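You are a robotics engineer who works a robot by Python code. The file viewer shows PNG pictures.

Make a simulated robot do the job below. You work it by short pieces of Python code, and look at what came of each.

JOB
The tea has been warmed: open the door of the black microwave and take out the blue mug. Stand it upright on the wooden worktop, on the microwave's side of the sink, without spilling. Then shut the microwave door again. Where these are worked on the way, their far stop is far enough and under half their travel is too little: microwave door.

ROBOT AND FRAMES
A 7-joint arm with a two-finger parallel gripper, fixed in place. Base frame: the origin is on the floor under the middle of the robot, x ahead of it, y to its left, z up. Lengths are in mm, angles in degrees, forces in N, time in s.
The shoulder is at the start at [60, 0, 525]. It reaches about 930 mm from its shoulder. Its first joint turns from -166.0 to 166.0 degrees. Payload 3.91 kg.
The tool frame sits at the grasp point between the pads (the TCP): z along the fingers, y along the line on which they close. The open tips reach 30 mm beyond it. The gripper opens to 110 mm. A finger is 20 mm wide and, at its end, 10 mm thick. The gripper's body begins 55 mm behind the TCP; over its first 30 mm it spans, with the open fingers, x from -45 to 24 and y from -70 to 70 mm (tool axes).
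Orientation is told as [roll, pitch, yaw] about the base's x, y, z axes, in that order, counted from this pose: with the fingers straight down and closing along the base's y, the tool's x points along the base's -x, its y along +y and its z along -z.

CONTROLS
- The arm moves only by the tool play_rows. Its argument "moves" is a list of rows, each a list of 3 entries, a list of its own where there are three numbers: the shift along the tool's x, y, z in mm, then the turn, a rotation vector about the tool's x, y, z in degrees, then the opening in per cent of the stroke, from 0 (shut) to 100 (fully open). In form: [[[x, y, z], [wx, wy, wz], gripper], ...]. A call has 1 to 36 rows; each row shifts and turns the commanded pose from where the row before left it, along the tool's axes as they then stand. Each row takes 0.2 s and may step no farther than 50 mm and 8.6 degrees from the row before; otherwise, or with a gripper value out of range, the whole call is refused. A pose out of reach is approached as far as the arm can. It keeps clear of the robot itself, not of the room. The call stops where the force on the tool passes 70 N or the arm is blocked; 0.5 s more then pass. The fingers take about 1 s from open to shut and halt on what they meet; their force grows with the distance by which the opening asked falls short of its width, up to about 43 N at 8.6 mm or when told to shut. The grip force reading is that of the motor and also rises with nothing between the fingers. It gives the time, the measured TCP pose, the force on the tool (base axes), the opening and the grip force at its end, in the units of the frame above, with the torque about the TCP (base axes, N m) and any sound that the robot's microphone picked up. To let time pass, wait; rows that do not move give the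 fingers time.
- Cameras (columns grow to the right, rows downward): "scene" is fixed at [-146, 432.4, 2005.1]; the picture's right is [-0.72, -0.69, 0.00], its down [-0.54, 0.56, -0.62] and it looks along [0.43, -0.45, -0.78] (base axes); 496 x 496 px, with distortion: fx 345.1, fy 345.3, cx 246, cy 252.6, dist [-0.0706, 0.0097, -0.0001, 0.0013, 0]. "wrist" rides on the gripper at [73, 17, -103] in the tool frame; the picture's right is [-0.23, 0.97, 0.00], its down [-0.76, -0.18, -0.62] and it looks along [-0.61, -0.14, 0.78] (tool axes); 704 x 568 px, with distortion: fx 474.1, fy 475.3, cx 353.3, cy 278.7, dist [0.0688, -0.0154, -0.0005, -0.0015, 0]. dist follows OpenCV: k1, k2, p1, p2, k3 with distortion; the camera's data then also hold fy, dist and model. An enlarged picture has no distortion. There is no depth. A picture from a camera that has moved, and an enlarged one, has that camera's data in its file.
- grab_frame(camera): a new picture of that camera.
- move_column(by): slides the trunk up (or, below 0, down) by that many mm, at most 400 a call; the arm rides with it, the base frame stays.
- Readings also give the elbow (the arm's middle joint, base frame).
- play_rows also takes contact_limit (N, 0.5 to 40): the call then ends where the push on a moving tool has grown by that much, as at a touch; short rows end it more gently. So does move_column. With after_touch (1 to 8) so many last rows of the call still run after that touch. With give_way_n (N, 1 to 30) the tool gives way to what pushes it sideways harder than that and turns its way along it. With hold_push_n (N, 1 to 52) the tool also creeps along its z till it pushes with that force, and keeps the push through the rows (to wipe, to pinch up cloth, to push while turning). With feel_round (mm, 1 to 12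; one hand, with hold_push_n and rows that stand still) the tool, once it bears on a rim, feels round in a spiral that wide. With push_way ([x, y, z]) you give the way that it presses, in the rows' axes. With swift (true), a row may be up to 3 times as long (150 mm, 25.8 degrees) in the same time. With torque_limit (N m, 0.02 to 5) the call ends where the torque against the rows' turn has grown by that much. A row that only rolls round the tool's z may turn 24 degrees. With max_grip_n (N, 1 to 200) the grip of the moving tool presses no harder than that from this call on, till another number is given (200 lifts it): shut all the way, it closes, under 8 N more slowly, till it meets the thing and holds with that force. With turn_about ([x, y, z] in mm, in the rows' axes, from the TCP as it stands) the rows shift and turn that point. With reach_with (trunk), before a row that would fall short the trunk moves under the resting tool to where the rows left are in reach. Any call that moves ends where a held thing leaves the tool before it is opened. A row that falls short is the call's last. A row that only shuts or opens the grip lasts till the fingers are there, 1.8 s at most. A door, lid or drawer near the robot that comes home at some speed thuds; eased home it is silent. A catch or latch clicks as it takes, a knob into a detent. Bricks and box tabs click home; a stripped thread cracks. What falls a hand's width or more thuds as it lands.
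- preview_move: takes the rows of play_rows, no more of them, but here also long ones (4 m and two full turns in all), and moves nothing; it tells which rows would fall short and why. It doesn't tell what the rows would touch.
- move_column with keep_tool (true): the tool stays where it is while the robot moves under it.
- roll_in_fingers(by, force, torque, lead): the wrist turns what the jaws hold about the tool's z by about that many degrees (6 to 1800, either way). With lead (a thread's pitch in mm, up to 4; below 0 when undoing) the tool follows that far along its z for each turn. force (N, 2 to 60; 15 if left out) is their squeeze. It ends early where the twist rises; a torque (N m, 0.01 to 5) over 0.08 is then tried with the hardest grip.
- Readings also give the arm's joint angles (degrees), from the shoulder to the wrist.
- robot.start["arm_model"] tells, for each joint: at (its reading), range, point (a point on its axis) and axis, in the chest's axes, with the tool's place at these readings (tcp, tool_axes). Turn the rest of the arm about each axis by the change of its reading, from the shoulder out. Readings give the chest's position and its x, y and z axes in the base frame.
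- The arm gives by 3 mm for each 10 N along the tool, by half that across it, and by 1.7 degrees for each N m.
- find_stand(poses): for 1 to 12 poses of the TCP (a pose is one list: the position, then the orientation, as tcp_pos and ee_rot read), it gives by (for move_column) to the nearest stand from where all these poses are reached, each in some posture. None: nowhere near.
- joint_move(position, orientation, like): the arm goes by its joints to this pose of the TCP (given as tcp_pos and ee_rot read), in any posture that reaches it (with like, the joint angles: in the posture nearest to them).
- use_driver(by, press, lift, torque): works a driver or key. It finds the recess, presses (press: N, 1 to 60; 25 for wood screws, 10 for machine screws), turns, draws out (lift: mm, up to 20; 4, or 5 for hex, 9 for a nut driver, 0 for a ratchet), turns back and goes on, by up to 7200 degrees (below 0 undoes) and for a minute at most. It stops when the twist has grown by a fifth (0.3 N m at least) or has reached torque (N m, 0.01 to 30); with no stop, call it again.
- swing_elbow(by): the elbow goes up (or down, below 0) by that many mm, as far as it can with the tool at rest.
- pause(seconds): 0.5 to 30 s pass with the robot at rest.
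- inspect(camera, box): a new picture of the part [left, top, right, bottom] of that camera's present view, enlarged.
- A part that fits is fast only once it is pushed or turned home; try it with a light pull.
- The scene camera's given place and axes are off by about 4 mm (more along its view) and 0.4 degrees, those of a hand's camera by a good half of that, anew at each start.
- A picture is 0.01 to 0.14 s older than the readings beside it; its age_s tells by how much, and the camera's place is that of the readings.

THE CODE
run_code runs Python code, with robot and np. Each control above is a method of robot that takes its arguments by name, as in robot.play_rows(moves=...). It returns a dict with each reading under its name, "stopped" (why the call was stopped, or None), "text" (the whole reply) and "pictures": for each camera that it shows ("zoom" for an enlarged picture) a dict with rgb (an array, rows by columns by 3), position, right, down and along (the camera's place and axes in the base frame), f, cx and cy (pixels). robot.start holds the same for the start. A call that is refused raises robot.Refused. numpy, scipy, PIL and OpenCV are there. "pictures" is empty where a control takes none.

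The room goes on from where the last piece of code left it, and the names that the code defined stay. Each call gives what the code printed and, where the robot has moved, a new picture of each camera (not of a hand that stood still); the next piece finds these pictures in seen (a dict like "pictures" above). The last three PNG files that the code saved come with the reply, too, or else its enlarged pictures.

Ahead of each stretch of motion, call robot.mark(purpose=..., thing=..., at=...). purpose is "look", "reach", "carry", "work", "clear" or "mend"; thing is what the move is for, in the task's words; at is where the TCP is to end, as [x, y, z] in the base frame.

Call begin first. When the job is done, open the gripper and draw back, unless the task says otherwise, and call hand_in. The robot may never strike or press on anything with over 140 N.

Request:
begin()

```text
The code runs in /workdir/runs/start0.
time: 0.0
tcp_pos: [337.9, -19.7, 832.3]
ee_rot: [0.1, 0.1, 0.0]
contact_force: [-0.2, 0.1, 0.1]
moment: [0.0, 0.0, 0.02]
finger_gap: 109.7
grasp_force: 0.1
joint angles: [-10.0, -12.5, -10.4, 85.2, -2.3, 107.1, -0.8]
elbow: [15.1, -11.9, 898.5]
trunk travel left (down, up): [-80.0, 110.0]
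chest position: [-0.6, 0.5, 524.9]
chest axes: [[1.0, 0.0, -0.0004], [0.0, 1.0, -0.0009], [0.0004, 0.0009, 1.0]]
at 0 s; pictures: scene, wrist
```

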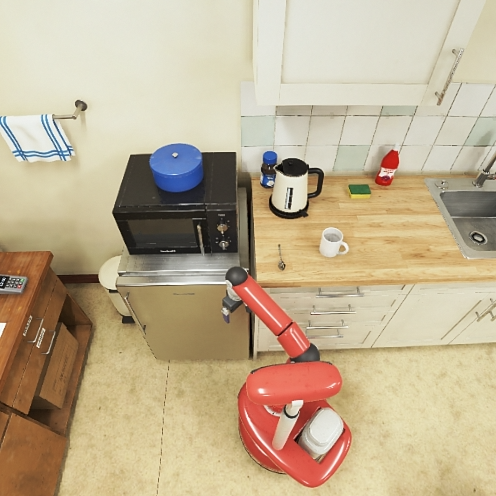

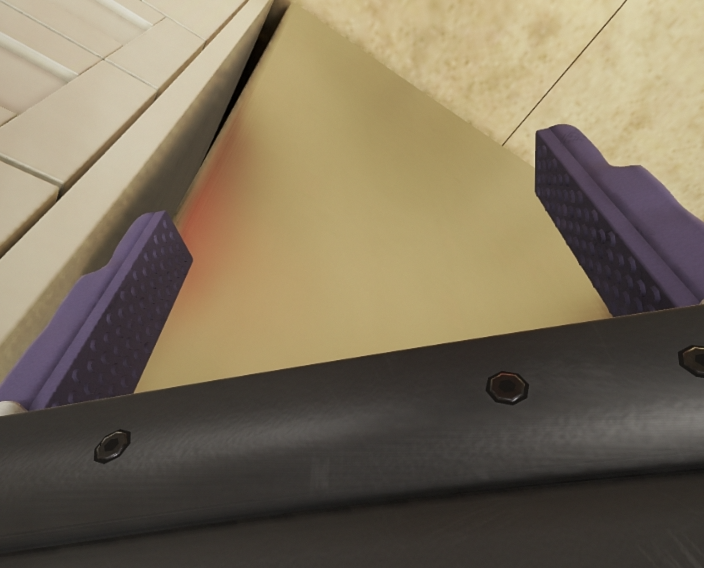

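```python
import json
print({k:v for k,v in robot.start.items() if k not in('pictures',)})
for k,p in robot.start['pictures'].items():
    print(k,{a:b for a,b in p.items() if a!='rgb'})
r=robot.inspect(camera='scene',box=[100,130,260,290]); z1=r['pictures']['zoom']
print({a:b for a,b in z1.items() if a!='rgb'}, z1['rgb'].shape)
r=robot.inspect(camera='scene',box=[230,130,410,310]); z2=r['pictures']['zoom']
r=robot.inspect(camera='scene',box=[170,190,255,275]); z3=r['pictures']['zoom']
```

```text
{'stopped': None, 'text': 'time: 0.0\ntcp_pos: [337.9, -19.7, 832.3]\nee_rot: [0.1, 0.1, 0.0]\ncontact_force: [-0.2, 0.1, 0.1]\nmoment: [0.0, 0.0, 0.02]\nfinger_gap: 109.7\ngrasp_force: 0.1\njoint angles: [-10.0, -12.5, -10.4, 85.2, -2.3, 107.1, -0.8]\nelbow: [15.1, -11.9, 898.5]\ntrunk travel left (down, up): [-80.0, 110.0]\nchest position: [-0.6, 0.5, 524.9]\nchest axes: [[1.0, 0.0, -0.0004], [0.0, 1.0, -0.0009], [0.0004, 0.0009, 1.0]]', 'time': 0.0, 'tcp_pos': [337.9, -19.7, 832.3], 'ee_rot': [0.1, 0.1, 0.0], 'contact_force': [-0.2, 0.1, 0.1], 'moment': [0.0, 0.0, 0.02], 'finger_gap': 109.7, 'grasp_force': 0.1, 'joint angles': [-10.0, -12.5, -10.4, 85.2, -2.3, 107.1, -0.8], 'elbow': [15.1, -11.9, 898.5], 'trunk travel left (down, up)': [-80.0, 110.0], 'chest position': [-0.6, 0.5, 524.9], 'chest axes': [[1.0, 0.0, -0.0004], [0.0, 1.0, -0.0009], [0.0004, 0.0009, 1.0]], 'arm_model': {'at': [-10.02, -12.47, -10.44, 85.2, -2.26, 107.07, -0.82], 'range': [[-164.0, 164.0], [-84.0, 118.0], [-147.0, 147.0], [2.0, 147.0], [-164.0, 164.0], [-115.0, 115.0], [-172.0, 172.0]], 'point': [[59.9, -0.3, -167.3], [59.8, -0.5, 0.2], [35.9, -4.8, 109.9], [17.2, -15.3, 373.9], [111.8, -18.4, 442.6], [336.4, -21.9, 511.6], [336.4, -21.7, 441.6]], 'axis': [[0.0004, 0.0009, -1.0], [-0.1739, 0.9848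, 0.0008], [-0.2129, -0.0384, 0.9763], [0.0032, 0.9992, 0.04], [0.9558, -0.0149, 0.2936], [0.0148, 0.9999, 0.0023], [0.0001, 0.0023, -1.0]], 'slides': [False, False, False, False, False, False, False], 'tcp': [336.4, -21.4, 306.6], 'tool_axes': [[-1.0, 0.0005, -0.0001], [0.0005, 1.0, 0.0023], [0.0001, 0.0023, -1.0]]}}
scene {'position': array([-146. ,  432.4, 2005.1]), 'right': array([-0.7235, -0.6904,  0.    ]), 'down': array([-0.5391,  0.5649, -0.6248]), 'along': array([ 0.4313, -0.452 , -0.7808]), 'f': 345.1, 'cx': 246.0, 'cy': 252.6, 'fy': 345.3, 'dist': array([-0.0706,  0.0097, -0.0001,  0.0013,  0.    ]), 'model': 'radial', 'age_s': 0.05}
wrist {'position': array([263.6,  -3.6, 934.7]), 'right': array([2.294e-01, 9.733e-01, 1.000e-04]), 'down': array([ 0.7609, -0.1794,  0.6236]), 'along': array([ 0.6069, -0.143 , -0.7817]), 'f': 474.1, 'cx': 353.3, 'cy': 278.7, 'fy': 475.3, 'dist': array([ 0.0688, -0.0154, -0.0005, -0.0015,  0.    ]), 'model': 'radial', 'age_s': 0.04}
{'position': array([-146. ,  432.4, 2005.1]), 'right': array([-0.7235, -0.6904,  0.    ]), 'down': array([-0.5391,  0.5649, -0.6248]), 'along': array([ 0.4313, -0.452 , -0.7808]), 'f': 1046.4, 'cx': 453.2, 'cy': 380.4, 'age_s': 0.05} (496, 496, 3)
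at 0 s; pictures: 002_zoom.png, 003_zoom.png, 004_zoom.png
```

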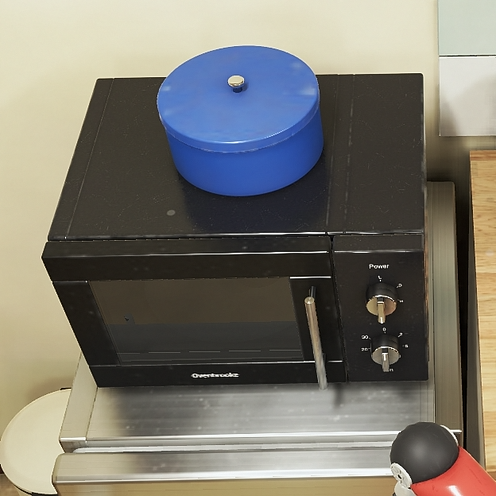

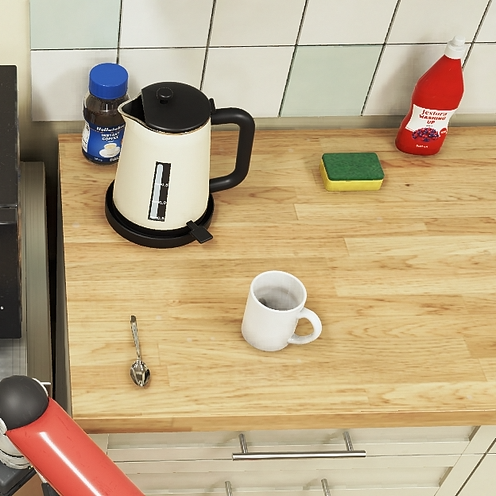

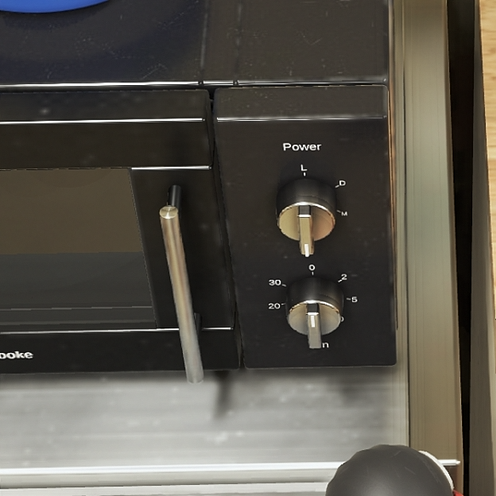

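```python
import cv2
from PIL import Image, ImageDraw
from scipy.spatial.transform import Rotation as Rot
def ray(p,u,v):
    fy=p.get('fy',p['f'])
    if 'dist' in p and p['dist'] is not None:
        K=np.array([[p['f'],0,p['cx']],[0,fy,p['cy']],[0,0,1.]])
        x,y=cv2.undistortPoints(np.array([[[u,v]]],float),K,np.array(p['dist'],float))[0,0]
    else:
        x,y=(u-p['cx'])/p['f'],(v-p['cy'])/fy
    d=np.array(p['right'])*x+np.array(p['down'])*y+np.array(p['along'])
    return np.array(p['position'],float),d/np.linalg.norm(d)
def atz(p,u,v,z):
    o,d=ray(p,u,v); return o+d*(z-o[2])/d[2]
def atplane(p,u,v,n,c):
    o,d=ray(p,u,v); n=np.array(n); return o+d*(c-n@o)/(n@d)
def proj(p,X):
    X=np.atleast_2d(np.array(X,float))-p['position']
    M=np.array([p['right'],p['down'],p['along']])
    c=X@M.T
    fy=p.get('fy',p['f'])
    K=np.array([[p['f'],0,p['cx']],[0,fy,p['cy']],[0,0,1.]])
    d=np.array(p['dist'],float) if p.get('dist') is not None else np.zeros(5)
    return cv2.projectPoints(c,np.zeros(3),np.zeros(3),K,d)[0][:,0]
def tri(obs):
    A=np.zeros((3,3));b=np.zeros(3);R=[]
    for p,u,v in obs:
        o,d=ray(p,u,v);M=np.eye(3)-np.outer(d,d);A+=M;b+=M@o;R.append((o,M))
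    X=np.linalg.solve(A,b)
    return X,[float(np.linalg.norm(M@(X-o))) for o,M in R]
np.set_printoptions(precision=1,suppress=True,linewidth=150)
S0=robot.start['pictures']['scene'];W0=robot.start['pictures']['wrist']
def save(p,name,s=2,box=None):
    im=Image.fromarray(p['rgb'].astype(np.uint8))
    if box: im=im.crop(box)
    im.resize((int(im.width*s),int(im.height*s)),Image.LANCZOS).save(name)
z4=robot.inspect(camera='scene',box=[100,230,280,410])['pictures']['zoom']
save(z4,'a.png');save(z1,'b.png');save(S0,'c.png')
```

```text
at 0 s; pictures: a.png, b.png, c.png
```

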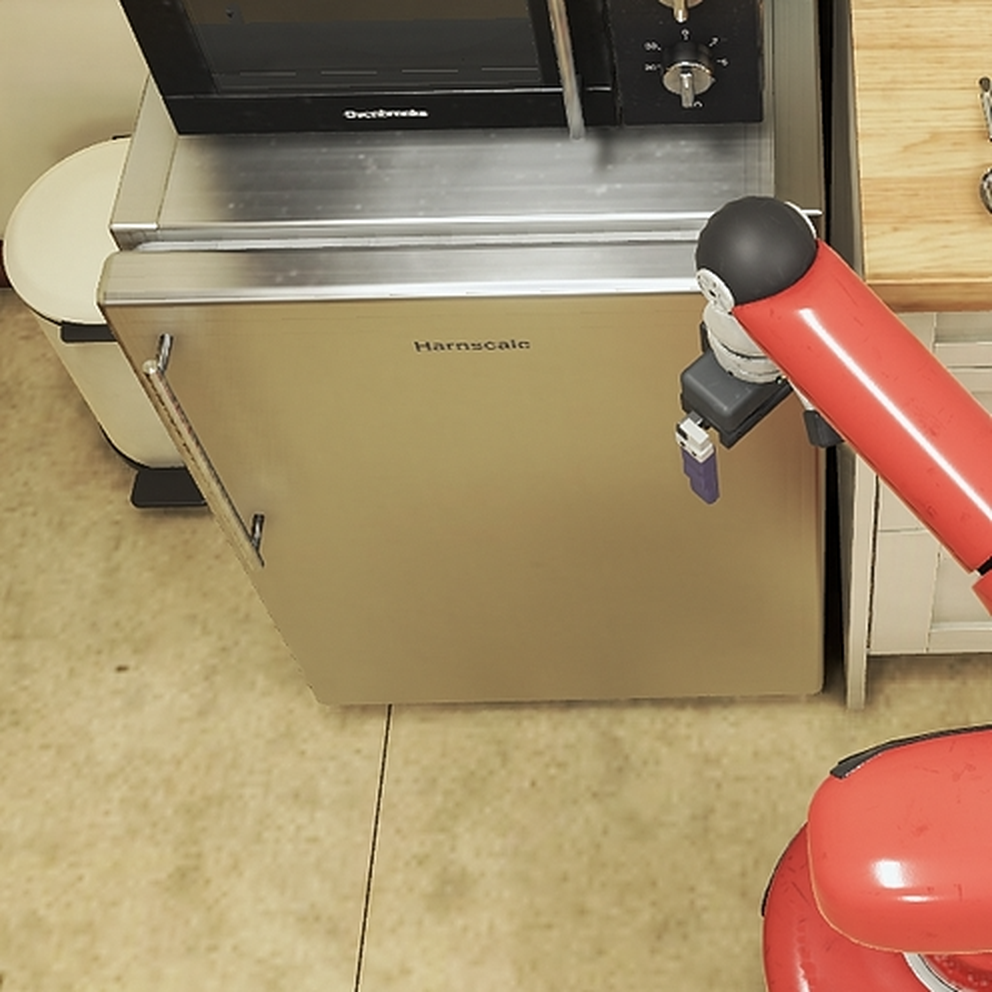

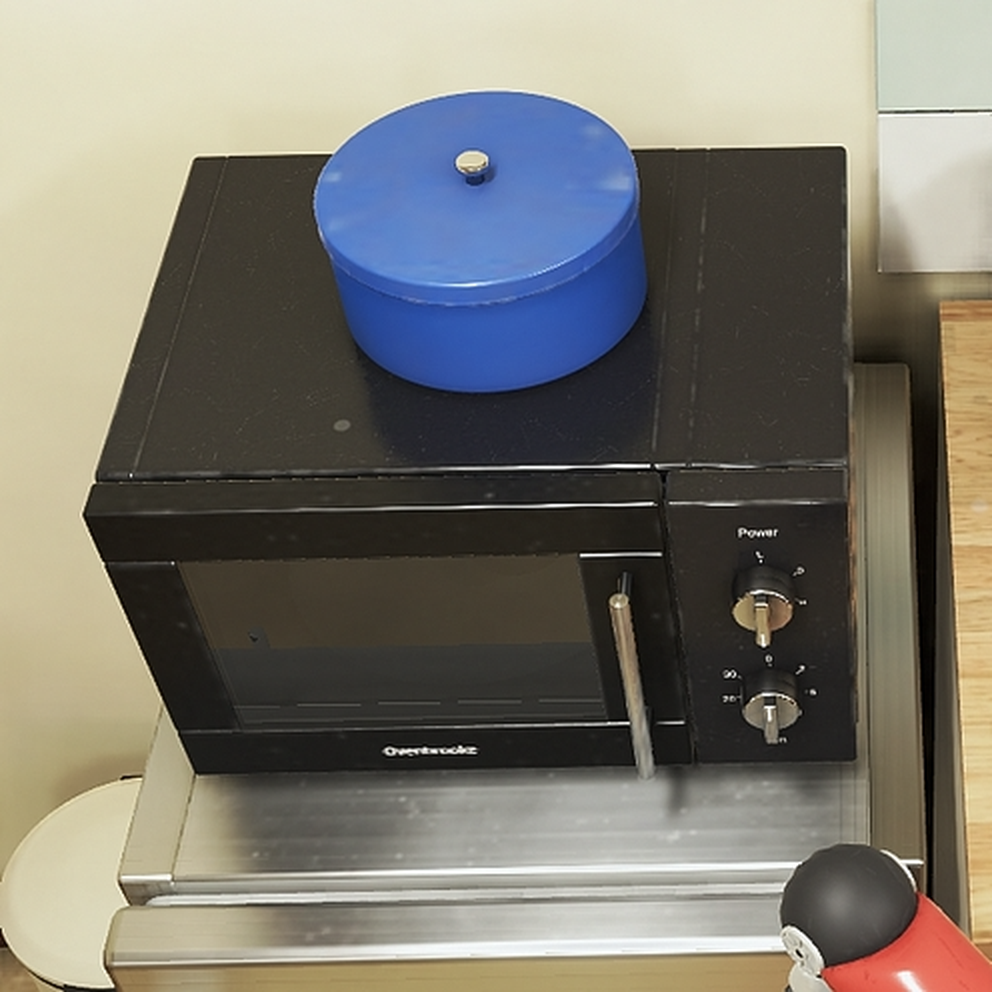

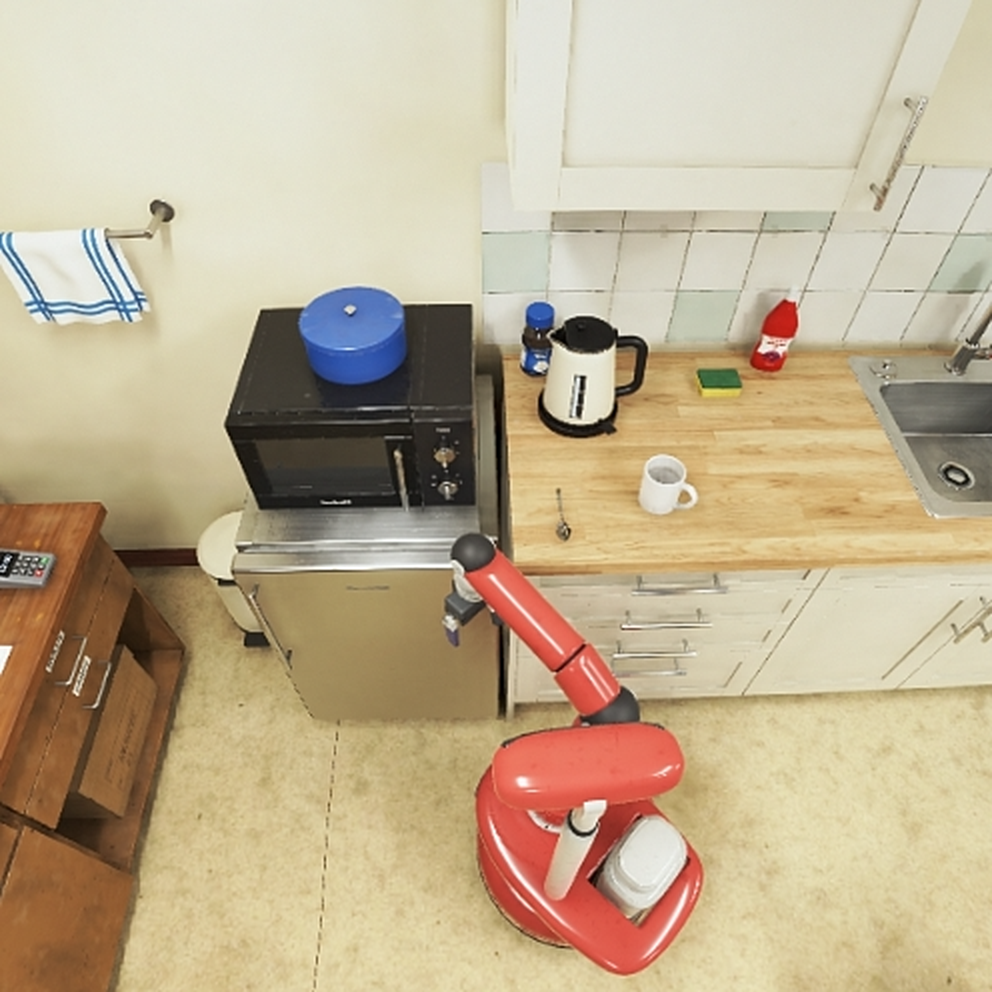

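```python
def h(u,v,s=2): return ((u+.5)/s-.5,(v+.5)/s-.5)
for z in (0,30,60):
    print(z,'fridge bottom',atz(z4,*h(320,705),z),atz(z4,*h(820,692),z),'panel',atz(z4,*h(855,709),z))
for z in (820,850,880):
    print(z,'fridge top',atz(z4,*h(100,303),z),atz(z4,*h(690,290),z), atz(z4,*h(110,229),z),atz(z4,*h(821,213),z), atz(z1,*h(908,365),z))
for z in (860,900,920):
    print(z,'worktop',atz(S0,*h(503,353),z),atz(S0,*h(514,562),z),atz(S0,*h(990,551),z),atz(S0,*h(860,348),z))
for z in (1100,1130,1160):
    print(z,'mw top',[atz(z1,*h(*q),z) for q in [(84,513),(848,502),(846,147),(193,157)]])
print('skirting',atz(S0,*h(130,566),0),atz(S0,*h(196,565),0))
print(proj(S0,[337.9,-19.7,832.3])*2, proj(z4,[[337.9,-19.7+60,802.3],[337.9,-19.7,1037]])*2)
```

```text
0 fridge bottom [782.4 242.2  -0. ] [ 391.8 -151.1    0. ] panel [ 350.5 -163.8    0. ]
30 fridge bottom [768.5 245.   30. ] [ 383.7 -142.3   30. ] panel [ 343.  -154.8   30. ]
60 fridge bottom [754.7 247.9  60. ] [ 375.7 -133.6   60. ] panel [ 335.6 -145.9   60. ]
820 fridge top [777.  244.7 820. ] [460.9 -73.3 820. ] [830.8 200.8 820. ] [ 438.3 -195.2  820. ] [ 807.5 -568.2  820. ]
850 fridge top [753.7 249.4 850. ] [445.5 -60.5 850. ] [806.1 206.6 850. ] [ 423.5 -179.3  850. ] [ 783.3 -542.8  850. ]
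880 fridge top [730.3 254.2 880. ] [430.2 -47.7 880. ] [781.4 212.5 880. ] [ 408.7 -163.4  880. ] [ 759.2 -517.5  880. ]
860 worktop [ 816.7 -615.8  860. ] [ 356.2 -156.1  860. ] [-347.7 -859.1  860. ] [  149. -1298.   860.]
900 worktop [ 783.1 -579.2  900. ] [ 338.7 -135.5  900. ] [-340.7 -814.   900. ] [  138.7 -1237.6   900. ]
920 worktop [ 766.3 -560.8  920. ] [ 329.9 -125.2  920. ] [-337.1 -791.4  920. ] [  133.5 -1207.4   920. ]
1100 mw top [array([ 852.7,  115.3, 1100. ]), array([ 521.1, -214.3, 1100. ]), array([ 779.1, -473.2, 1100. ]), array([1110.9, -139.9, 1100. ])]
1130 mw top [array([ 819.6,  125.8, 1130. ]), array([ 499. , -192.8, 1130. ]), array([ 748.4, -443.2, 1130. ]), array([1069.3, -120.9, 1130. ])]
1160 mw top [array([ 786.5,  136.4, 1160. ]), array([ 476.9, -171.4, 1160. ]), array([ 717.8, -413.2, 1160. ]), array([1027.6, -101.9, 1160. ])]
skirting [1703.9  358.7    0. ] [1534.3  188.6    0. ]
[[472.3 617.5]] [[696.2 498.8]
 [747.  263. ]]
at 0 s; pictures: none, as the robot has not moved
```

```python
a=np.radians(45.1)
Uv=np.array([-np.cos(a),-np.sin(a),0]);Vv=np.array([np.sin(a),-np.cos(a),0]);Zv=np.array([0,0,1.])
RM=np.array([Uv,Vv,Zv])
def room(X): return RM@np.array(X,float)
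def base(u,v,z): return RM.T@np.array([u,v,z],float)
for V in (480,495,510,525):
    print('V',V,[room(atplane(z1,*h(*q),Vv,V)) for q in [(84,513),(195,774),(848,502),(856,760),(663,505),(690,762),(628,578)]])
    print('   handle',[room(atplane(z3,*q,Vv,V-35)) for q in [(169,212),(195,379)]])
print('spoon',[room(atz(z2,*q,903)) for q in [(133,316),(141,388)]])
print('white mug',room(atz(z2,267,351,900)),room(atz(z2,278,291,995)),room(atz(z2,321,325,950)))
print('kettle',[room(atz(z2,*q,900)) for q in [(160,248),(105,212),(214,212),(206,243)]])
AM=robot.start['arm_model']
q0=np.array(AM['at']);PT=np.array(AM['point']);AX=np.array(AM['axis']);RNG=np.array(AM['range'])
T0=np.array(AM['tool_axes']).T;TCP0=np.array(AM['tcp'])
def fk(q,chest=np.array([-0.6,0.5,524.9])):
    R=np.eye(3);t=np.zeros(3);pts=[]
    for i in range(7):
        pts.append(R@PT[i]+t+chest)
        Ri=Rot.from_rotvec(AX[i]/np.linalg.norm(AX[i])*np.radians(q[i]-q0[i])).as_matrix()
        t=t+R@(PT[i]-Ri@PT[i]);R=R@Ri
    return R@TCP0+t+chest,R@T0,np.array(pts)
print(fk(np.zeros(7)))
Rref=np.diag([-1.,1,-1])
def R_of(e): return Rot.from_euler('xyz',e,degrees=True).as_matrix()@Rref
def e_of(R): return Rot.from_matrix(R@Rref.T).as_euler('xyz',degrees=True)
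def Rh(psi,tilt=0,up=True):
    p,t=np.radians([psi,tilt]);z=np.array([np.cos(p)*np.cos(t),np.sin(p)*np.cos(t),-np.sin(t)])
    x=np.array([np.cos(p)*np.sin(t),np.sin(p)*np.sin(t),np.cos(t)])*(1 if up else -1)
    return np.array([x,np.cross(z,x),z]).T
print(e_of(Rh(-45,15)))
```

```text
V 480 [array([-661.6,  480. , 1141.4]), array([-662.1,  480. ,  895.6]), array([-215.5,  480. , 1139.4]), array([-215.4,  480. ,  896.7]), array([-324.1,  480. , 1139.6]), array([-327.8,  480. ,  898. ]), array([-351. ,  480. , 1078.4])]
   handle [array([-352.1,  445. , 1095.4]), array([-352.2,  445. ,  928.3])]
V 495 [array([-669.4,  495. , 1126.8]), array([-669.8,  495. ,  876.8]), array([-215.7,  495. , 1124.7]), array([-215.6,  495. ,  878. ]), array([-326.2,  495. , 1125. ]), array([-329.9,  495. ,  879.3]), array([-353.5,  495. , 1062.8])]
   handle [array([-354.7,  460. , 1079.4]), array([-354.8,  460. ,  909.3])]
V 510 [array([-677.1,  510. , 1112.2]), array([-677.6,  510. ,  858.1]), array([-215.9,  510. , 1110.1]), array([-215.8,  510. ,  859.2]), array([-328.2,  510. , 1110.4]), array([-332. ,  510. ,  860.6]), array([-356. ,  510. , 1047.2])]
   handle [array([-357.4,  475. , 1063.4]), array([-357.5,  475. ,  890.4])]
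V 525 [array([-684.8,  525. , 1097.7]), array([-685.3,  525. ,  839.4]), array([-216.1,  525. , 1095.5]), array([-216. ,  525. ,  840.5]), array([-330.3,  525. , 1095.7]), array([-334.1,  525. ,  842. ]), array([-358.5,  525. , 1031.5])]
   handle [array([-360. ,  490. , 1047.4]), array([-360.1,  490. ,  871.5])]
spoon [array([-41.6, 513.8, 903. ]), array([-41.6, 377. , 903. ])]
white mug [154.5 442.6 900. ] [159.  478.7 995. ] [226.1 450.3 950. ]
kettle [array([ 15.8, 661.3, 900. ]), array([-69.2, 748.8, 900. ]), array([116.7, 744.1, 900. ]), array([ 93.2, 670.9, 900. ])]
(array([  59. ,   -0.8, 1450.2]), array([[ 1.,  0., -0.],
       [-0.,  1., -0.],
       [ 0.,  0.,  1.]]), array([[  59.3,    0.2,  357.6],
       [  59.2,    0. ,  525.1],
       [  59.2,   -0.1,  637.5],
       [  97.1,   -0.3,  899.6],
       [  59.1,   -0.5, 1010.2],
       [  59.1,   -0.7, 1245.2],
       [  59. ,   -0.7, 1315.2]]))
[ -0.  75. 135.]
at 0 s; pictures: none, as the robot has not moved
```

```python
from scipy.optimize import least_squares
def ik(p,R,qs,cz=634.9,w=0.02):
    ch=np.array([-0.6,0.5,cz])
    def f(q):
        t,Rq,_=fk(q,ch)
        return np.r_[t-p,300*Rot.from_matrix(Rq@R.T).as_rotvec(),w*(q-qs)]
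    s=least_squares(f,np.clip(qs,RNG[:,0]+.1,RNG[:,1]-.1),bounds=(RNG[:,0],RNG[:,1]))
    return s.x,np.linalg.norm(s.fun[:6]),fk(s.x,ch)[2]
def doorpt(th,H,P):
    c,s=np.cos(np.radians(th)),np.sin(np.radians(th));d=np.array(P[:2])-H
    return np.array([H[0]+c*d[0]+s*d[1],H[1]-s*d[0]+c*d[1],P[2]])
H=np.array([-668.,520]);B=np.array([-357.,470,975])
rng=np.random.default_rng(0)
for tilt in (0,-15):
    R=Rh(-35,tilt);p=base(*B)-R[:,2]*15
    sols=[]
    for k in range(14):
        q,e,pts=ik(p,R,q0+rng.normal(0,40,7) if k else q0)
        if e<1: print(tilt,q,'elbow',room(pts[3]),'wrist',room(pts[5]))
def rows_between(p,R,p2,R2,g):
    return [[list(map(float,R.T@(p2-p))),list(map(float,Rot.from_matrix(R.T@R2).as_rotvec(degrees=True))),g]]
R=Rh(-35,0);p=base(*B)-R[:,2]*120
print(robot.preview_move(moves=rows_between(np.array(robot.start['tcp_pos']),R_of(robot.start['ee_rot']),p,R,50)))
```

```text
0 [ -13.9   -5.3   -5.6  107.6 -103.2   44.8  -72.4] elbow [ -41.9   46.7 1011.5] wrist [-319.2  253.3  975. ]
0 [   1.2   -5.4    8.3  107.6 -102.6   43.4  -72. ] elbow [ -47.1   40.  1011.5] wrist [-319.2  253.3  975. ]
0 [-20.   -5.4 -11.2 107.6  76.5 -45.4 107.4] elbow [ -39.8   49.4 1011.4] wrist [-319.1  253.3  975. ]
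0 [ -57.7   -7.8  -44.7  107.6 -105.7   50.5  -74.4] elbow [ -23.6   73.5 1009.7] wrist [-319.2  253.3  975. ]
0 [  25.4   -6.3   30.3  107.6 -101.4   40.7  -71.1] elbow [ -56.8   28.  1011. ] wrist [-319.2  253.3  975. ]
0 [ -44.7   -6.5  -33.5  107.6 -104.8   48.3  -73.6] elbow [ -30.4   62.9 1010.8] wrist [-319.2  253.3  975. ]
0 [ -5.   -5.3   2.6 107.6  77.2 -44.  107.8] elbow [ -44.9   42.7 1011.5] wrist [-319.1  253.3  975. ]
0 [ 90.5 -35.5  65.7 107.7 109.1  -4.9 102.8] elbow [-212.1  -76.5  949.3] wrist [-319.1  253.3  974.9]
0 [ -7.4  -5.3   0.4 107.6  77.  -44.2 107.8] elbow [ -44.1   43.8 1011.5] wrist [-319.1  253.3  975. ]
0 [-25.2  -5.6 -15.9 107.6  76.3 -46.  107.2] elbow [ -38.    51.9 1011.4] wrist [-319.1  253.3  975. ]
0 [ 93.1 -38.9  64.7 107.6 164.   -1.8  50.6] elbow [-230.5  -80.8  936.9] wrist [-319.1  253.3  975. ]
0 [  9.4  -5.6  15.9 107.6  77.8 -42.5 108.3] elbow [ -50.    36.2 1011.4] wrist [-319.1  253.3  975. ]
0 [  43.8   -8.1   46.3  107.6 -100.    37.6  -70.2] elbow [ -68.4   14.9 1009.6] wrist [-319.2  253.3  975. ]
0 [ -35.    -5.9  -24.9  107.6 -104.2   47.1  -73.2] elbow [ -34.4   57.  1011.1] wrist [-319.2  253.3  975. ]
-15 [ -13.4   -2.9   -6.2  114.6 -128.2   55.5  -49.5] elbow [ -55.6   55.6 1011. ] wrist [-320.5  260.6  918.1]
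-15 [  4.8  -2.9  11.3 114.6  52.  -54.7 131.3] elbow [ -58.9   51.2 1011. ] wrist [-320.4  260.7  918.1]
-15 [-137.2  -82.2  -47.4  114.7   -0.2 -104.1   48.8] elbow [-82.9 408.3 711.4] wrist [-320.5  260.7  918. ]
-15 [  -0.9   -2.9    5.9  114.6 -128.1   55.   -49. ] elbow [ -57.9   52.6 1011. ] wrist [-320.5  260.6  918.1]
-15 [  26.3   -3.4   31.9  114.6 -127.9   53.7  -47.7] elbow [ -63.8   45.3 1010.9] wrist [-320.5  260.7  918.1]
-15 [ -54.2   -4.1  -44.9  114.6 -128.6   57.7  -51.6] elbow [ -45.8   68.6 1010.5] wrist [-320.5  260.7  918.1]
-15 [ 34.4  -3.7  39.5 114.6  52.2 -53.1 132.8] elbow [ -66.1   42.4 1010.7] wrist [-320.4  260.7  918. ]
-15 [  -0.2   -2.9    6.5  114.6 -128.1   54.9  -48.9] elbow [ -58.    52.4 1011. ] wrist [-320.5  260.6  918.1]
-15 [   6.4   -2.9   13.   114.6 -128.    54.7  -48.7] elbow [ -59.3   50.8 1011. ] wrist [-320.5  260.6  918.1]
-15 [ -9.3  -2.9  -2.2 114.6  51.9 -55.3 130.7] elbow [ -56.3   54.6 1011. ] wrist [-320.4  260.7  918. ]
-15 [ -25.9   -3.   -18.2  114.6 -128.3   56.   -50. ] elbow [ -53.1   58.7 1011. ] wrist [-320.5  260.6  918.1]
-15 [109.8 -64.8  59.3 114.6 148.7  20.5  89.9] elbow [-354.9  -68.8  812.5] wrist [-320.4  260.7  918. ]
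-15 [   3.5   -2.9   10.1  114.6 -128.    54.8  -48.8] elbow [ -58.7   51.5 1011. ] wrist [-320.5  260.6  918.1]
{'stopped': None, 'text': 'every row is in reach', 'every row is in reach': '', 'pictures': {}}
at 0 s; pictures: scene, wrist
```

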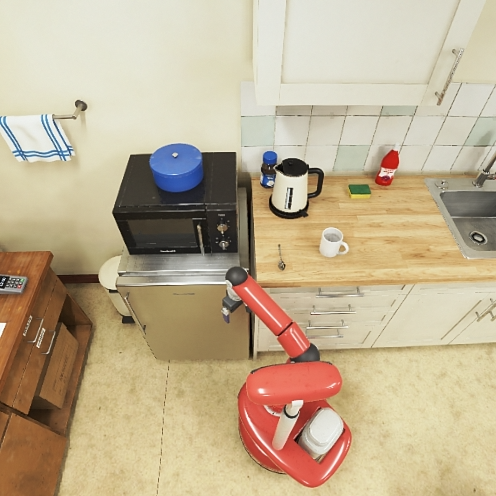

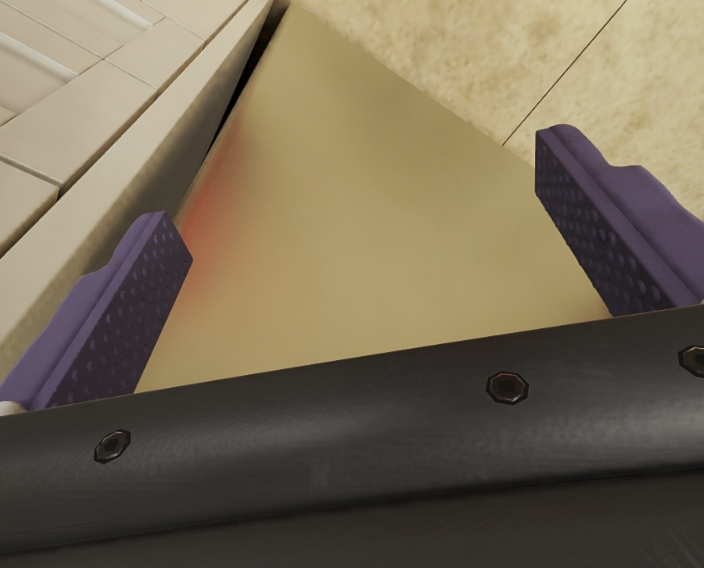

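```python
SH=np.array([59.2,0,635.])
for tilt,zg in ((0,975),(0,945),(-15,960),(-25,975)):
    for th in (70,80,90,100):
        out=[]
        for al in (60,75,90):
            psi=-45-th+al
            R=Rh(psi,tilt);p=base(*doorpt(th,H,[B[0],B[1],zg]))-R[:,2]*10
            out.append(np.linalg.norm(p-205*R[:,2]-SH))
        print(tilt,zg,th,np.array(out))
print(np.linalg.norm(PT[3]-PT[1])+np.linalg.norm(PT[5]-PT[3]))
for psi in (-45,-35,-25):
  for tilt in (0,15):
    R=Rh(psi,tilt);p=base(-500,680,955);print('mug',psi,tilt,np.linalg.norm(p-205*R[:,2]-SH))
z5=robot.inspect(camera='scene',box=[120,190,205,275])['pictures']['zoom']
im=np.clip((z5['rgb']/255.)**0.6*1.6*255,0,255).astype(np.uint8);Image.fromarray(im).resize((992,992),Image.LANCZOS).save('a.png')
```

```text
0 975 70 [694.9 646.9 600.3]
0 975 80 [775.  727.  677.9]
0 975 90 [854.8 808.3 758.7]
0 975 100 [932.3 888.4 839.7]
0 945 70 [680.7 631.7 583.9]
0 945 80 [762.3 713.5 663.4]
0 945 90 [843.3 796.2 745.8]
0 945 100 [921.8 877.4 828. ]
-15 960 70 [661.6 612.8 565.2]
-15 960 80 [744.  695.7 646. ]
-15 960 90 [825.6 779.1 729.4]
-15 960 100 [904.5 860.8 812.2]
-25 975 70 [651.  604.5 559.3]
-25 975 80 [732.4 686.3 639.2]
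-25 975 90 [813.  768.8 721.5]
-25 975 100 [891.1 849.5 803.3]
724.1087424123267
mug -45 0 707.2717290727016
mug -45 15 736.948586845976
mug -35 0 686.6590847944102
mug -35 15 717.8716175219355
mug -25 0 671.996987347204
mug -25 15 704.3420295105792
at 0 s; pictures: a.png
```

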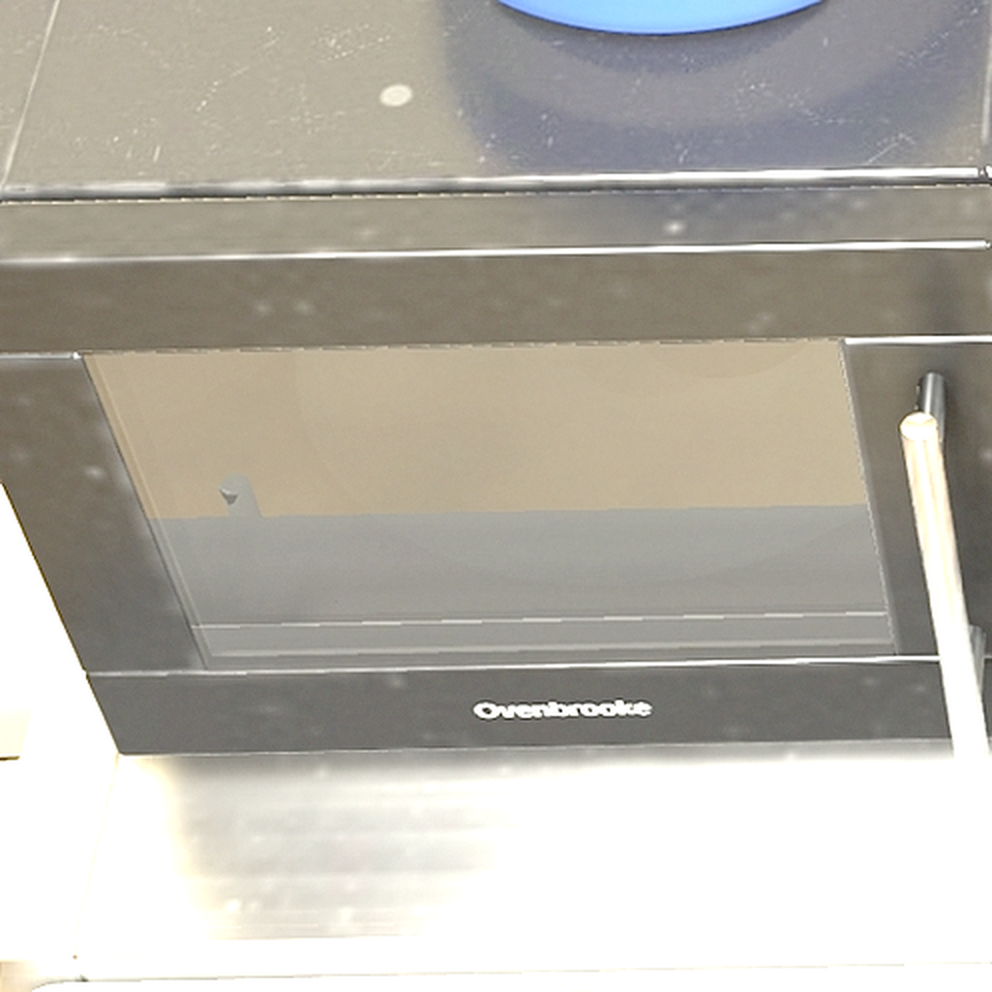

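```python
Rs=R_of(robot.start['ee_rot']);ps=np.array(robot.start['tcp_pos'])
def toolpt(p,u,v,R,t,x=10):
    X=atplane(p,u,v,R[:,0],R[:,0]@t+x);return R.T@(X-t)
for q in [(536,131),(575,128),(611,165),(641,167),(690,212),(703,228),(668,305),(163,211),(138,216),(105,266),(72,279),(0,385),(48,405)]:
    print(q,toolpt(W0,*q,Rs,ps))
Rg=Rh(-30,-15);pg=base(-357,470,965)
ppre=pg-Rg[:,2]*95+np.array([0,0,20])
qa,e,pts=ik(ppre,Rg,q0);print(qa,e,room(ppre))
ch=np.array([-0.6,0.5,634.9])
def wcam(t,R):
    d=dict(W0);d['position']=t+R@[73,17,-103]
    for k in('right','down','along'): d[k]=R@(Rs.T@W0[k])
    return d
for s in np.linspace(0,1,11):
    t,R,pts=fk(q0+(qa-q0)*s,ch);c=wcam(t,R)
    print(round(s,1),room(t),'cam',room(c['position']),proj(c,[base(-357,470,895),base(-675,505,862),base(-216,505,862),base(-357,470,1000)]).round().tolist())
```

```text
(536, 131) [10.  55.3 33.2]
(575, 128) [10.  64.7 29.5]
(611, 165) [10.  64.9  6. ]
(641, 167) [10.  69.9  2.3]
(690, 212) [ 10.  70. -18.]
(703, 228) [ 10.   69.4 -23.7]
(668, 305) [ 10.   54.8 -41.9]
(163, 211) [ 10. -63.  34.]
(138, 216) [ 10.  -71.8  34.1]
(105, 266) [ 10.  -71.4   6.8]
(72, 279) [ 10.  -79.7   3.3]
(0, 385) [ 10.  -77.3 -33.9]
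(48, 405) [ 10.  -61.6 -42. ]
[ -16.5  -13.4   -2.4  126.6 -127.7   57.8  -49.5] 0.017054184742067 [-333.4  381.3  960.4]
0.0 [-222.2  252.6  941.5] cam [-182.6  189.  1044.5] [[355.0, 525.0], [617.0, 589.0], [146.0, 444.0], [355.0, 754.0]]
0.1 [-205.5  285.2  923.5] cam [-176.3  207.9 1020.5] [[391.0, 528.0], [660.0, 657.0], [198.0, 397.0], [357.0, 774.0]]
0.2 [-189.4  316.5  915. ] cam [-167.8  227.5 1003.5] [[414.0, 544.0], [671.0, 748.0], [245.0, 359.0], [333.0, 794.0]]
0.3 [-177.5  345.7  915.4] cam [-160.1  247.1  994.1] [[418.0, 565.0], [631.0, 843.0], [290.0, 330.0], [282.0, 797.0]]
0.4 [-172.7  371.5  923.4] cam [-156.1  265.5  992.1] [[402.0, 581.0], [539.0, 911.0], [333.0, 307.0], [215.0, 767.0]]
0.5 [-177.4  392.5  936.3] cam [-158.5  281.5  996. ] [[372.0, 578.0], [409.0, 929.0], [378.0, 288.0], [148.0, 697.0]]
0.6 [-192.6  407.2  951. ] cam [-169.   293.5 1003.5] [[337.0, 552.0], [268.0, 886.0], [427.0, 273.0], [99.0, 590.0]]
0.7 [-217.9  414.2  963.9] cam [-188.5  299.7 1011.3] [[312.0, 503.0], [144.0, 787.0], [483.0, 263.0], [86.0, 458.0]]
0.8 [-251.9  412.5  971.6] cam [-216.2  298.7 1016.2] [[308.0, 437.0], [58.0, 650.0], [551.0, 263.0], [119.0, 317.0]]
0.9 [-291.6  401.5  971.1] cam [-249.9  289.3 1014.7] [[334.0, 367.0], [21.0, 495.0], [631.0, 279.0], [205.0, 186.0]]
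1.0 [-333.4  381.3  960.4] cam [-286.5  271.3 1004.3] [[394.0, 310.0], [39.0, 341.0], [719.0, 322.0], [346.0, 85.0]]
at 0 s; pictures: none, as the robot has not moved
```

```python
last=robot.start
def st(r):
    global last; last=r
    print('stopped',r['stopped'],'| t',r['time'],'room',room(r['tcp_pos']),'rot',r['ee_rot'],'F(room)',room(r['contact_force']),'M',r['moment'],'gap',r['finger_gap'],'grip',r['grasp_force'])
    print('  q',r['joint angles'],'elbow',room(r['elbow']),'chest',r['chest position'])
    for l in r['text'].split('\n'):
        if l.split(':')[0] not in ('time','tcp_pos','ee_rot','contact_force','moment','finger_gap','grasp_force','joint angles','elbow','trunk travel left (down, up)','chest position','chest axes'): print('  >>',l)
    return r
def cur(): return np.array(last['tcp_pos'],float),R_of(last['ee_rot'])
def mkrows(poses,start=None):
    p,R=start or cur();rows=[]
    for p2,R2,g in poses:
        rows+=rows_between(p,R,p2,R2,float(g));p,R=p2,R2
    return rows
def stats(rows): return len(rows),max(np.linalg.norm(r[0]) for r in rows),max(np.linalg.norm(r[1]) for r in rows)
def ease(n,k=0.25):
    t=np.linspace(0,1,2001);v=np.minimum(1,np.minimum(t,1-t)/k+0.05);s=np.cumsum(v);s=(s-s[0])/(s[-1]-s[0])
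    return np.interp(np.arange(1,n+1)/n,t,s)
p1=base(-310,325,975)
robot.mark(purpose='reach',thing='microwave door handle',at=list(map(float,p1)))
st(robot.move_column(by=110))
p,R=cur()
qb,e,_=ik(p1,Rg,qa)
poses=[];q=q0.copy()
for s in ease(27,.2):
    Ri=fk(q0+(qb-q0)*s,ch)[1];pi=p+(p1-p)*s
    poses.append((pi,Ri,100-50*s));q,e,pts=ik(pi,Ri,q)
poses[-1]=(p1,Rg,50)
rows=mkrows(poses);print(stats(rows),q,e);pv=robot.preview_move(moves=rows);print(pv['text'])
if 'every row' in pv['text'] and stats(rows)[2]<8.6: st(robot.play_rows(moves=rows))
```

```text
stopped None | t 1.9 room [-224.3  252.8  941.1] rot [0.1, 0.2, 0.0] F(room) [-0.1  0.7  0.9] M [0.0, -0.04, -0.01] gap 109.7 grip 0.0
  q [-9.9, -12.4, -10.4, 85.2, -2.3, 107.1, -0.9] elbow [  -1.1   24.5 1009.1] chest [0.8, 0.8, 634.5]
(27, np.float64(5.290735644719447), np.float64(8.388409092435767)) [ -19.8  -21.8    1.8  130.5 -119.6   60.7  -57.9] 0.0002038730655832557
every row is in reach
stopped None | t 8.3 room [-309.7  323.7  975. ] rot [-178.6, 74.8, -28.8] F(room) [-0.6 -0.2 -0.7] M [-0.01, 0.01, 0.03] gap 56.4 grip 0.0
  q [-19.3, -22.2, 2.0, 130.7, -119.7, 60.4, -57.5] elbow [ 52.9  -5.6 992.4] chest [0.5, 0.9, 634.8]
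  >> joints allow a turn about the tool's z of: [240.0, -120.0]
at 8 s; pictures: scene, wrist
```

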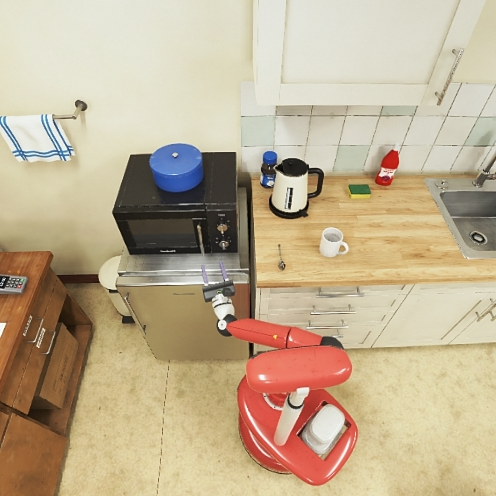

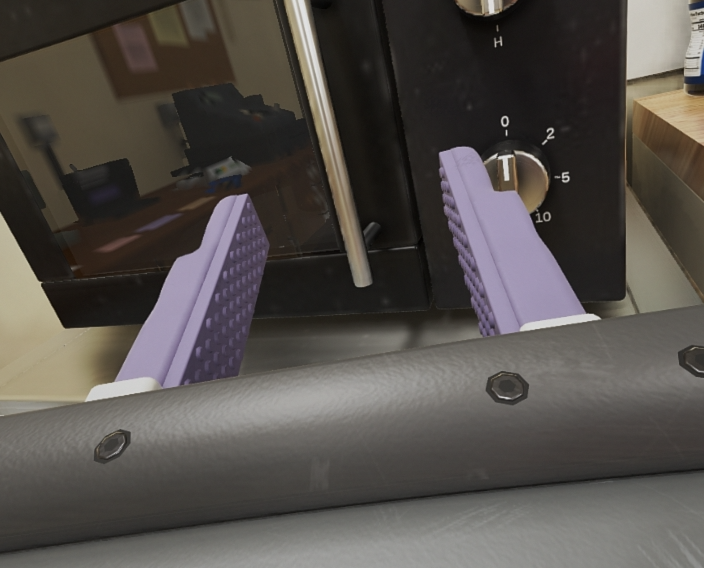

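```python
W1=seen['wrist'];S1=seen['scene'];pose1=cur()
for n,obs in dict(bl=[(z1,*h(195,774)),(W1,64,328)],br=[(z1,*h(856,760)),(W1,625,300)],hb=[(z3,195,379),(W1,362,284)],zero=[(z3,312,267),(W1,505,121)],five=[(z3,355,299),(W1,566,177)],
   post=[(z3,196,320),(W1,374,228)],l2=[(z1,*h(178,732)),(W1,41,281)]).items():
    X,e=tri(obs);print(n,room(X),np.array(e))
z6=robot.inspect(camera='scene',box=[175,230,258,313])['pictures']['zoom']
p,R=cur()
print(proj(z6,[p+R@[10,y,30] for y in(-33,33)])*2+.5)
print(proj(W1,[p+R@[10,y,30] for y in(-28.2,28.2)]))
save(z6,'a.png');save(W1,'b.png')
```

```text
bl [-673.1  495.   870.4] [4.3 4.3]
br [-216.7  512.8  856.2] [0.8 0.8]
hb [-358.4  458.5  907.7] [4.1 4.1]
zero [-272.9  501.9  977.2] [2.4 2.4]
five [-244.5  504.2  940.5] [2.1 2.1]
post [-357.1  495.3  929. ] [3.4 3.4]
l2 [-672.   495.4  917.2] [3.3 3.3]
[[314.2 435. ]
 [524.3 387.8]]
[[248.7 196.2]
 [430.4 157.5]]
at 8 s; pictures: a.png, b.png
```

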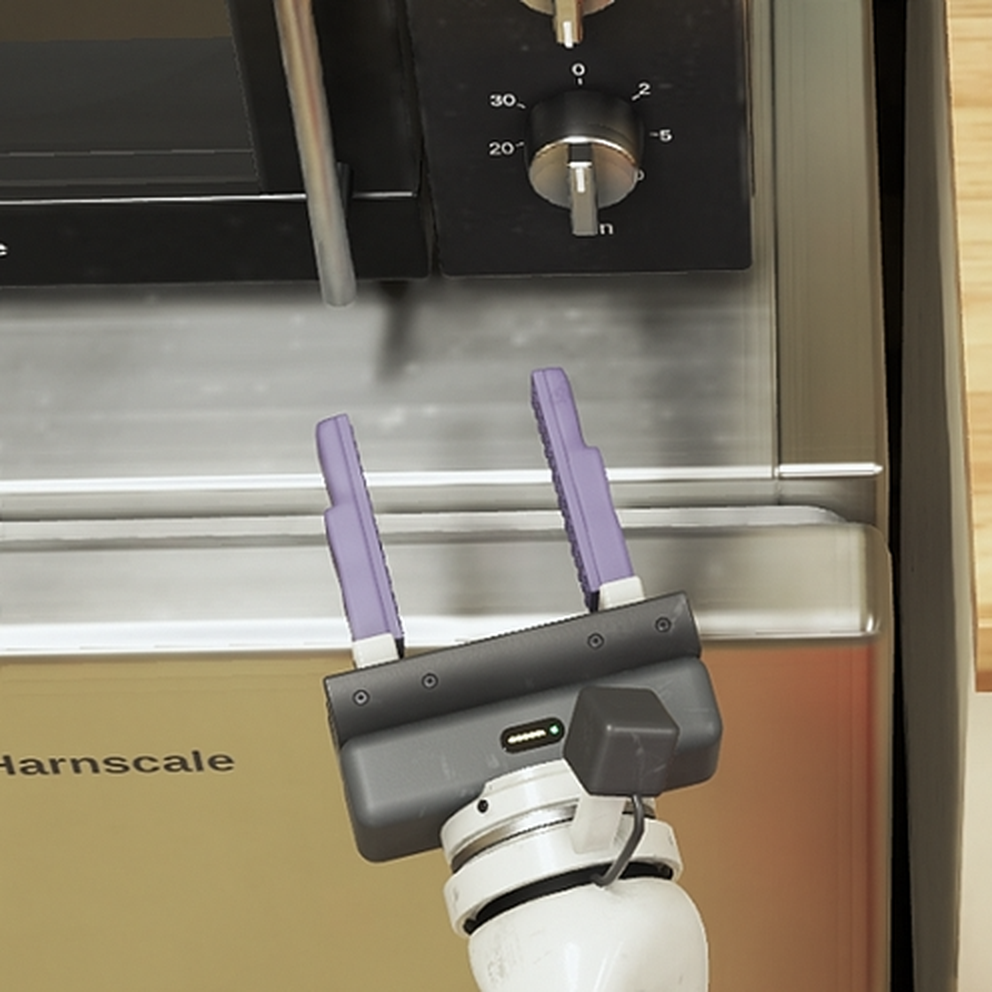

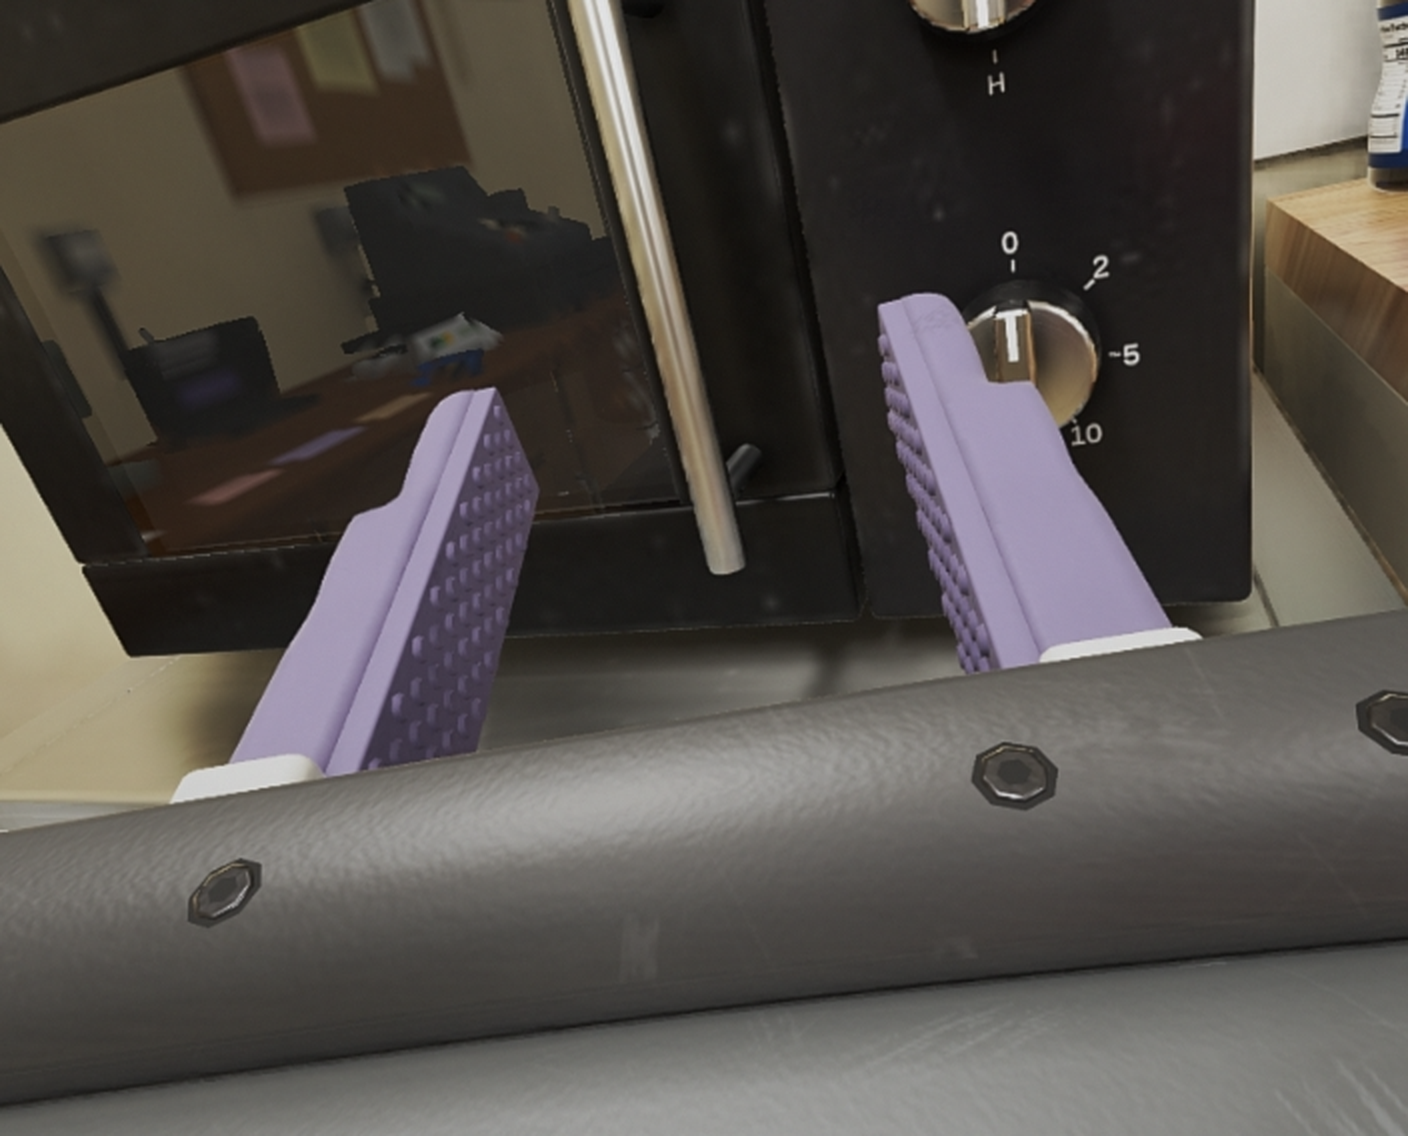

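```python
np.set_printoptions(precision=3)
print(Rs.T@(W0['position']-ps),Rs.T@W0['along'],Rs.T@W0['right'])
print(R.T@(W1['position']-p),R.T@W1['along'],R.T@W1['right'])
r=robot.grab_frame(camera='wrist');print(r['text']);print({k:v for k,v in r['pictures']['wrist'].items() if k!='rgb'},W1['position'])
np.set_printoptions(precision=1)
for q in [(247,194),(439,153),(269,245),(163,387),(521,331)]: print(q,toolpt(W1,*q,R,p))
```

```text
[  74.479   16.278 -102.242] [-0.608 -0.144  0.78 ] [-0.229  0.973  0.001]
[  72.998   19.897 -101.166] [-0.608 -0.143  0.781] [-0.226  0.974  0.002]
taken
{'position': array([ 336.8,   32.1, 1018.8]), 'right': array([-0.436, -0.872, -0.224]), 'down': array([-0.257,  0.359, -0.897]), 'along': array([ 0.863, -0.333, -0.381]), 'f': 474.1, 'cx': 353.3, 'cy': 278.7, 'fy': 475.3, 'dist': array([ 0.069, -0.015, -0.001, -0.002,  0.   ]), 'model': 'radial', 'age_s': 0.041} [ 336.8   32.1 1018.8]
(247, 194) [ 10.  -29.1  31.8]
(439, 153) [10.  30.9 31.7]
(269, 245) [ 10.  -17.3   0. ]
(163, 387) [ 10.  -32.  -42.6]
(521, 331) [ 10.   34.6 -42.8]
at 8 s; pictures: none, as the robot has not moved
```

```python
def slerp(R1,R2,s): return R1@Rot.from_rotvec(Rot.from_matrix(R1.T@R2).as_rotvec()*s).as_matrix()
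def line(p2,R2,g2,n,g1=None,start=None):
    p,R=start or cur();g1=g2 if g1 is None else g1
    return [(p+(p2-p)*s,slerp(R,R2,s),g1+(g2-g1)*s) for s in ease(n)]
def go(poses,**k):
    rows=mkrows(poses);print('rows',stats(rows))
    return st(robot.play_rows(moves=rows,**k))
def wfix(W):
    p,R=cur();d=dict(W);d['position']=(np.array(W['position'])+p+R@[73,17,-103])/2;return d
pg=base(-356,462,970)
robot.mark(purpose='reach',thing='microwave door handle',at=list(map(float,pg-Rg[:,2]*12)))
go(line(pg-Rg[:,2]*62,Rg,40,7,50))
```

```text
rows (7, np.float64(16.362864844522388), np.float64(0.08167344729301541))
stopped None | t 10.8 room [-341.   407.3  955.1] rot [178.6, 74.9, -31.5] F(room) [-0.1 -0.2  0.4] M [0.0, 0.01, 0.02] gap 43.7 grip 0.0
  q [-15.9, -10.4, -5.2, 124.8, -131.2, 56.4, -46.4] elbow [ -14.7   30.8 1009.5] chest [0.9, 0.9, 634.8]
  >> joints allow a turn about the tool's z of: [220.0, -130.0]
at 11 s; pictures: scene, wrist
```

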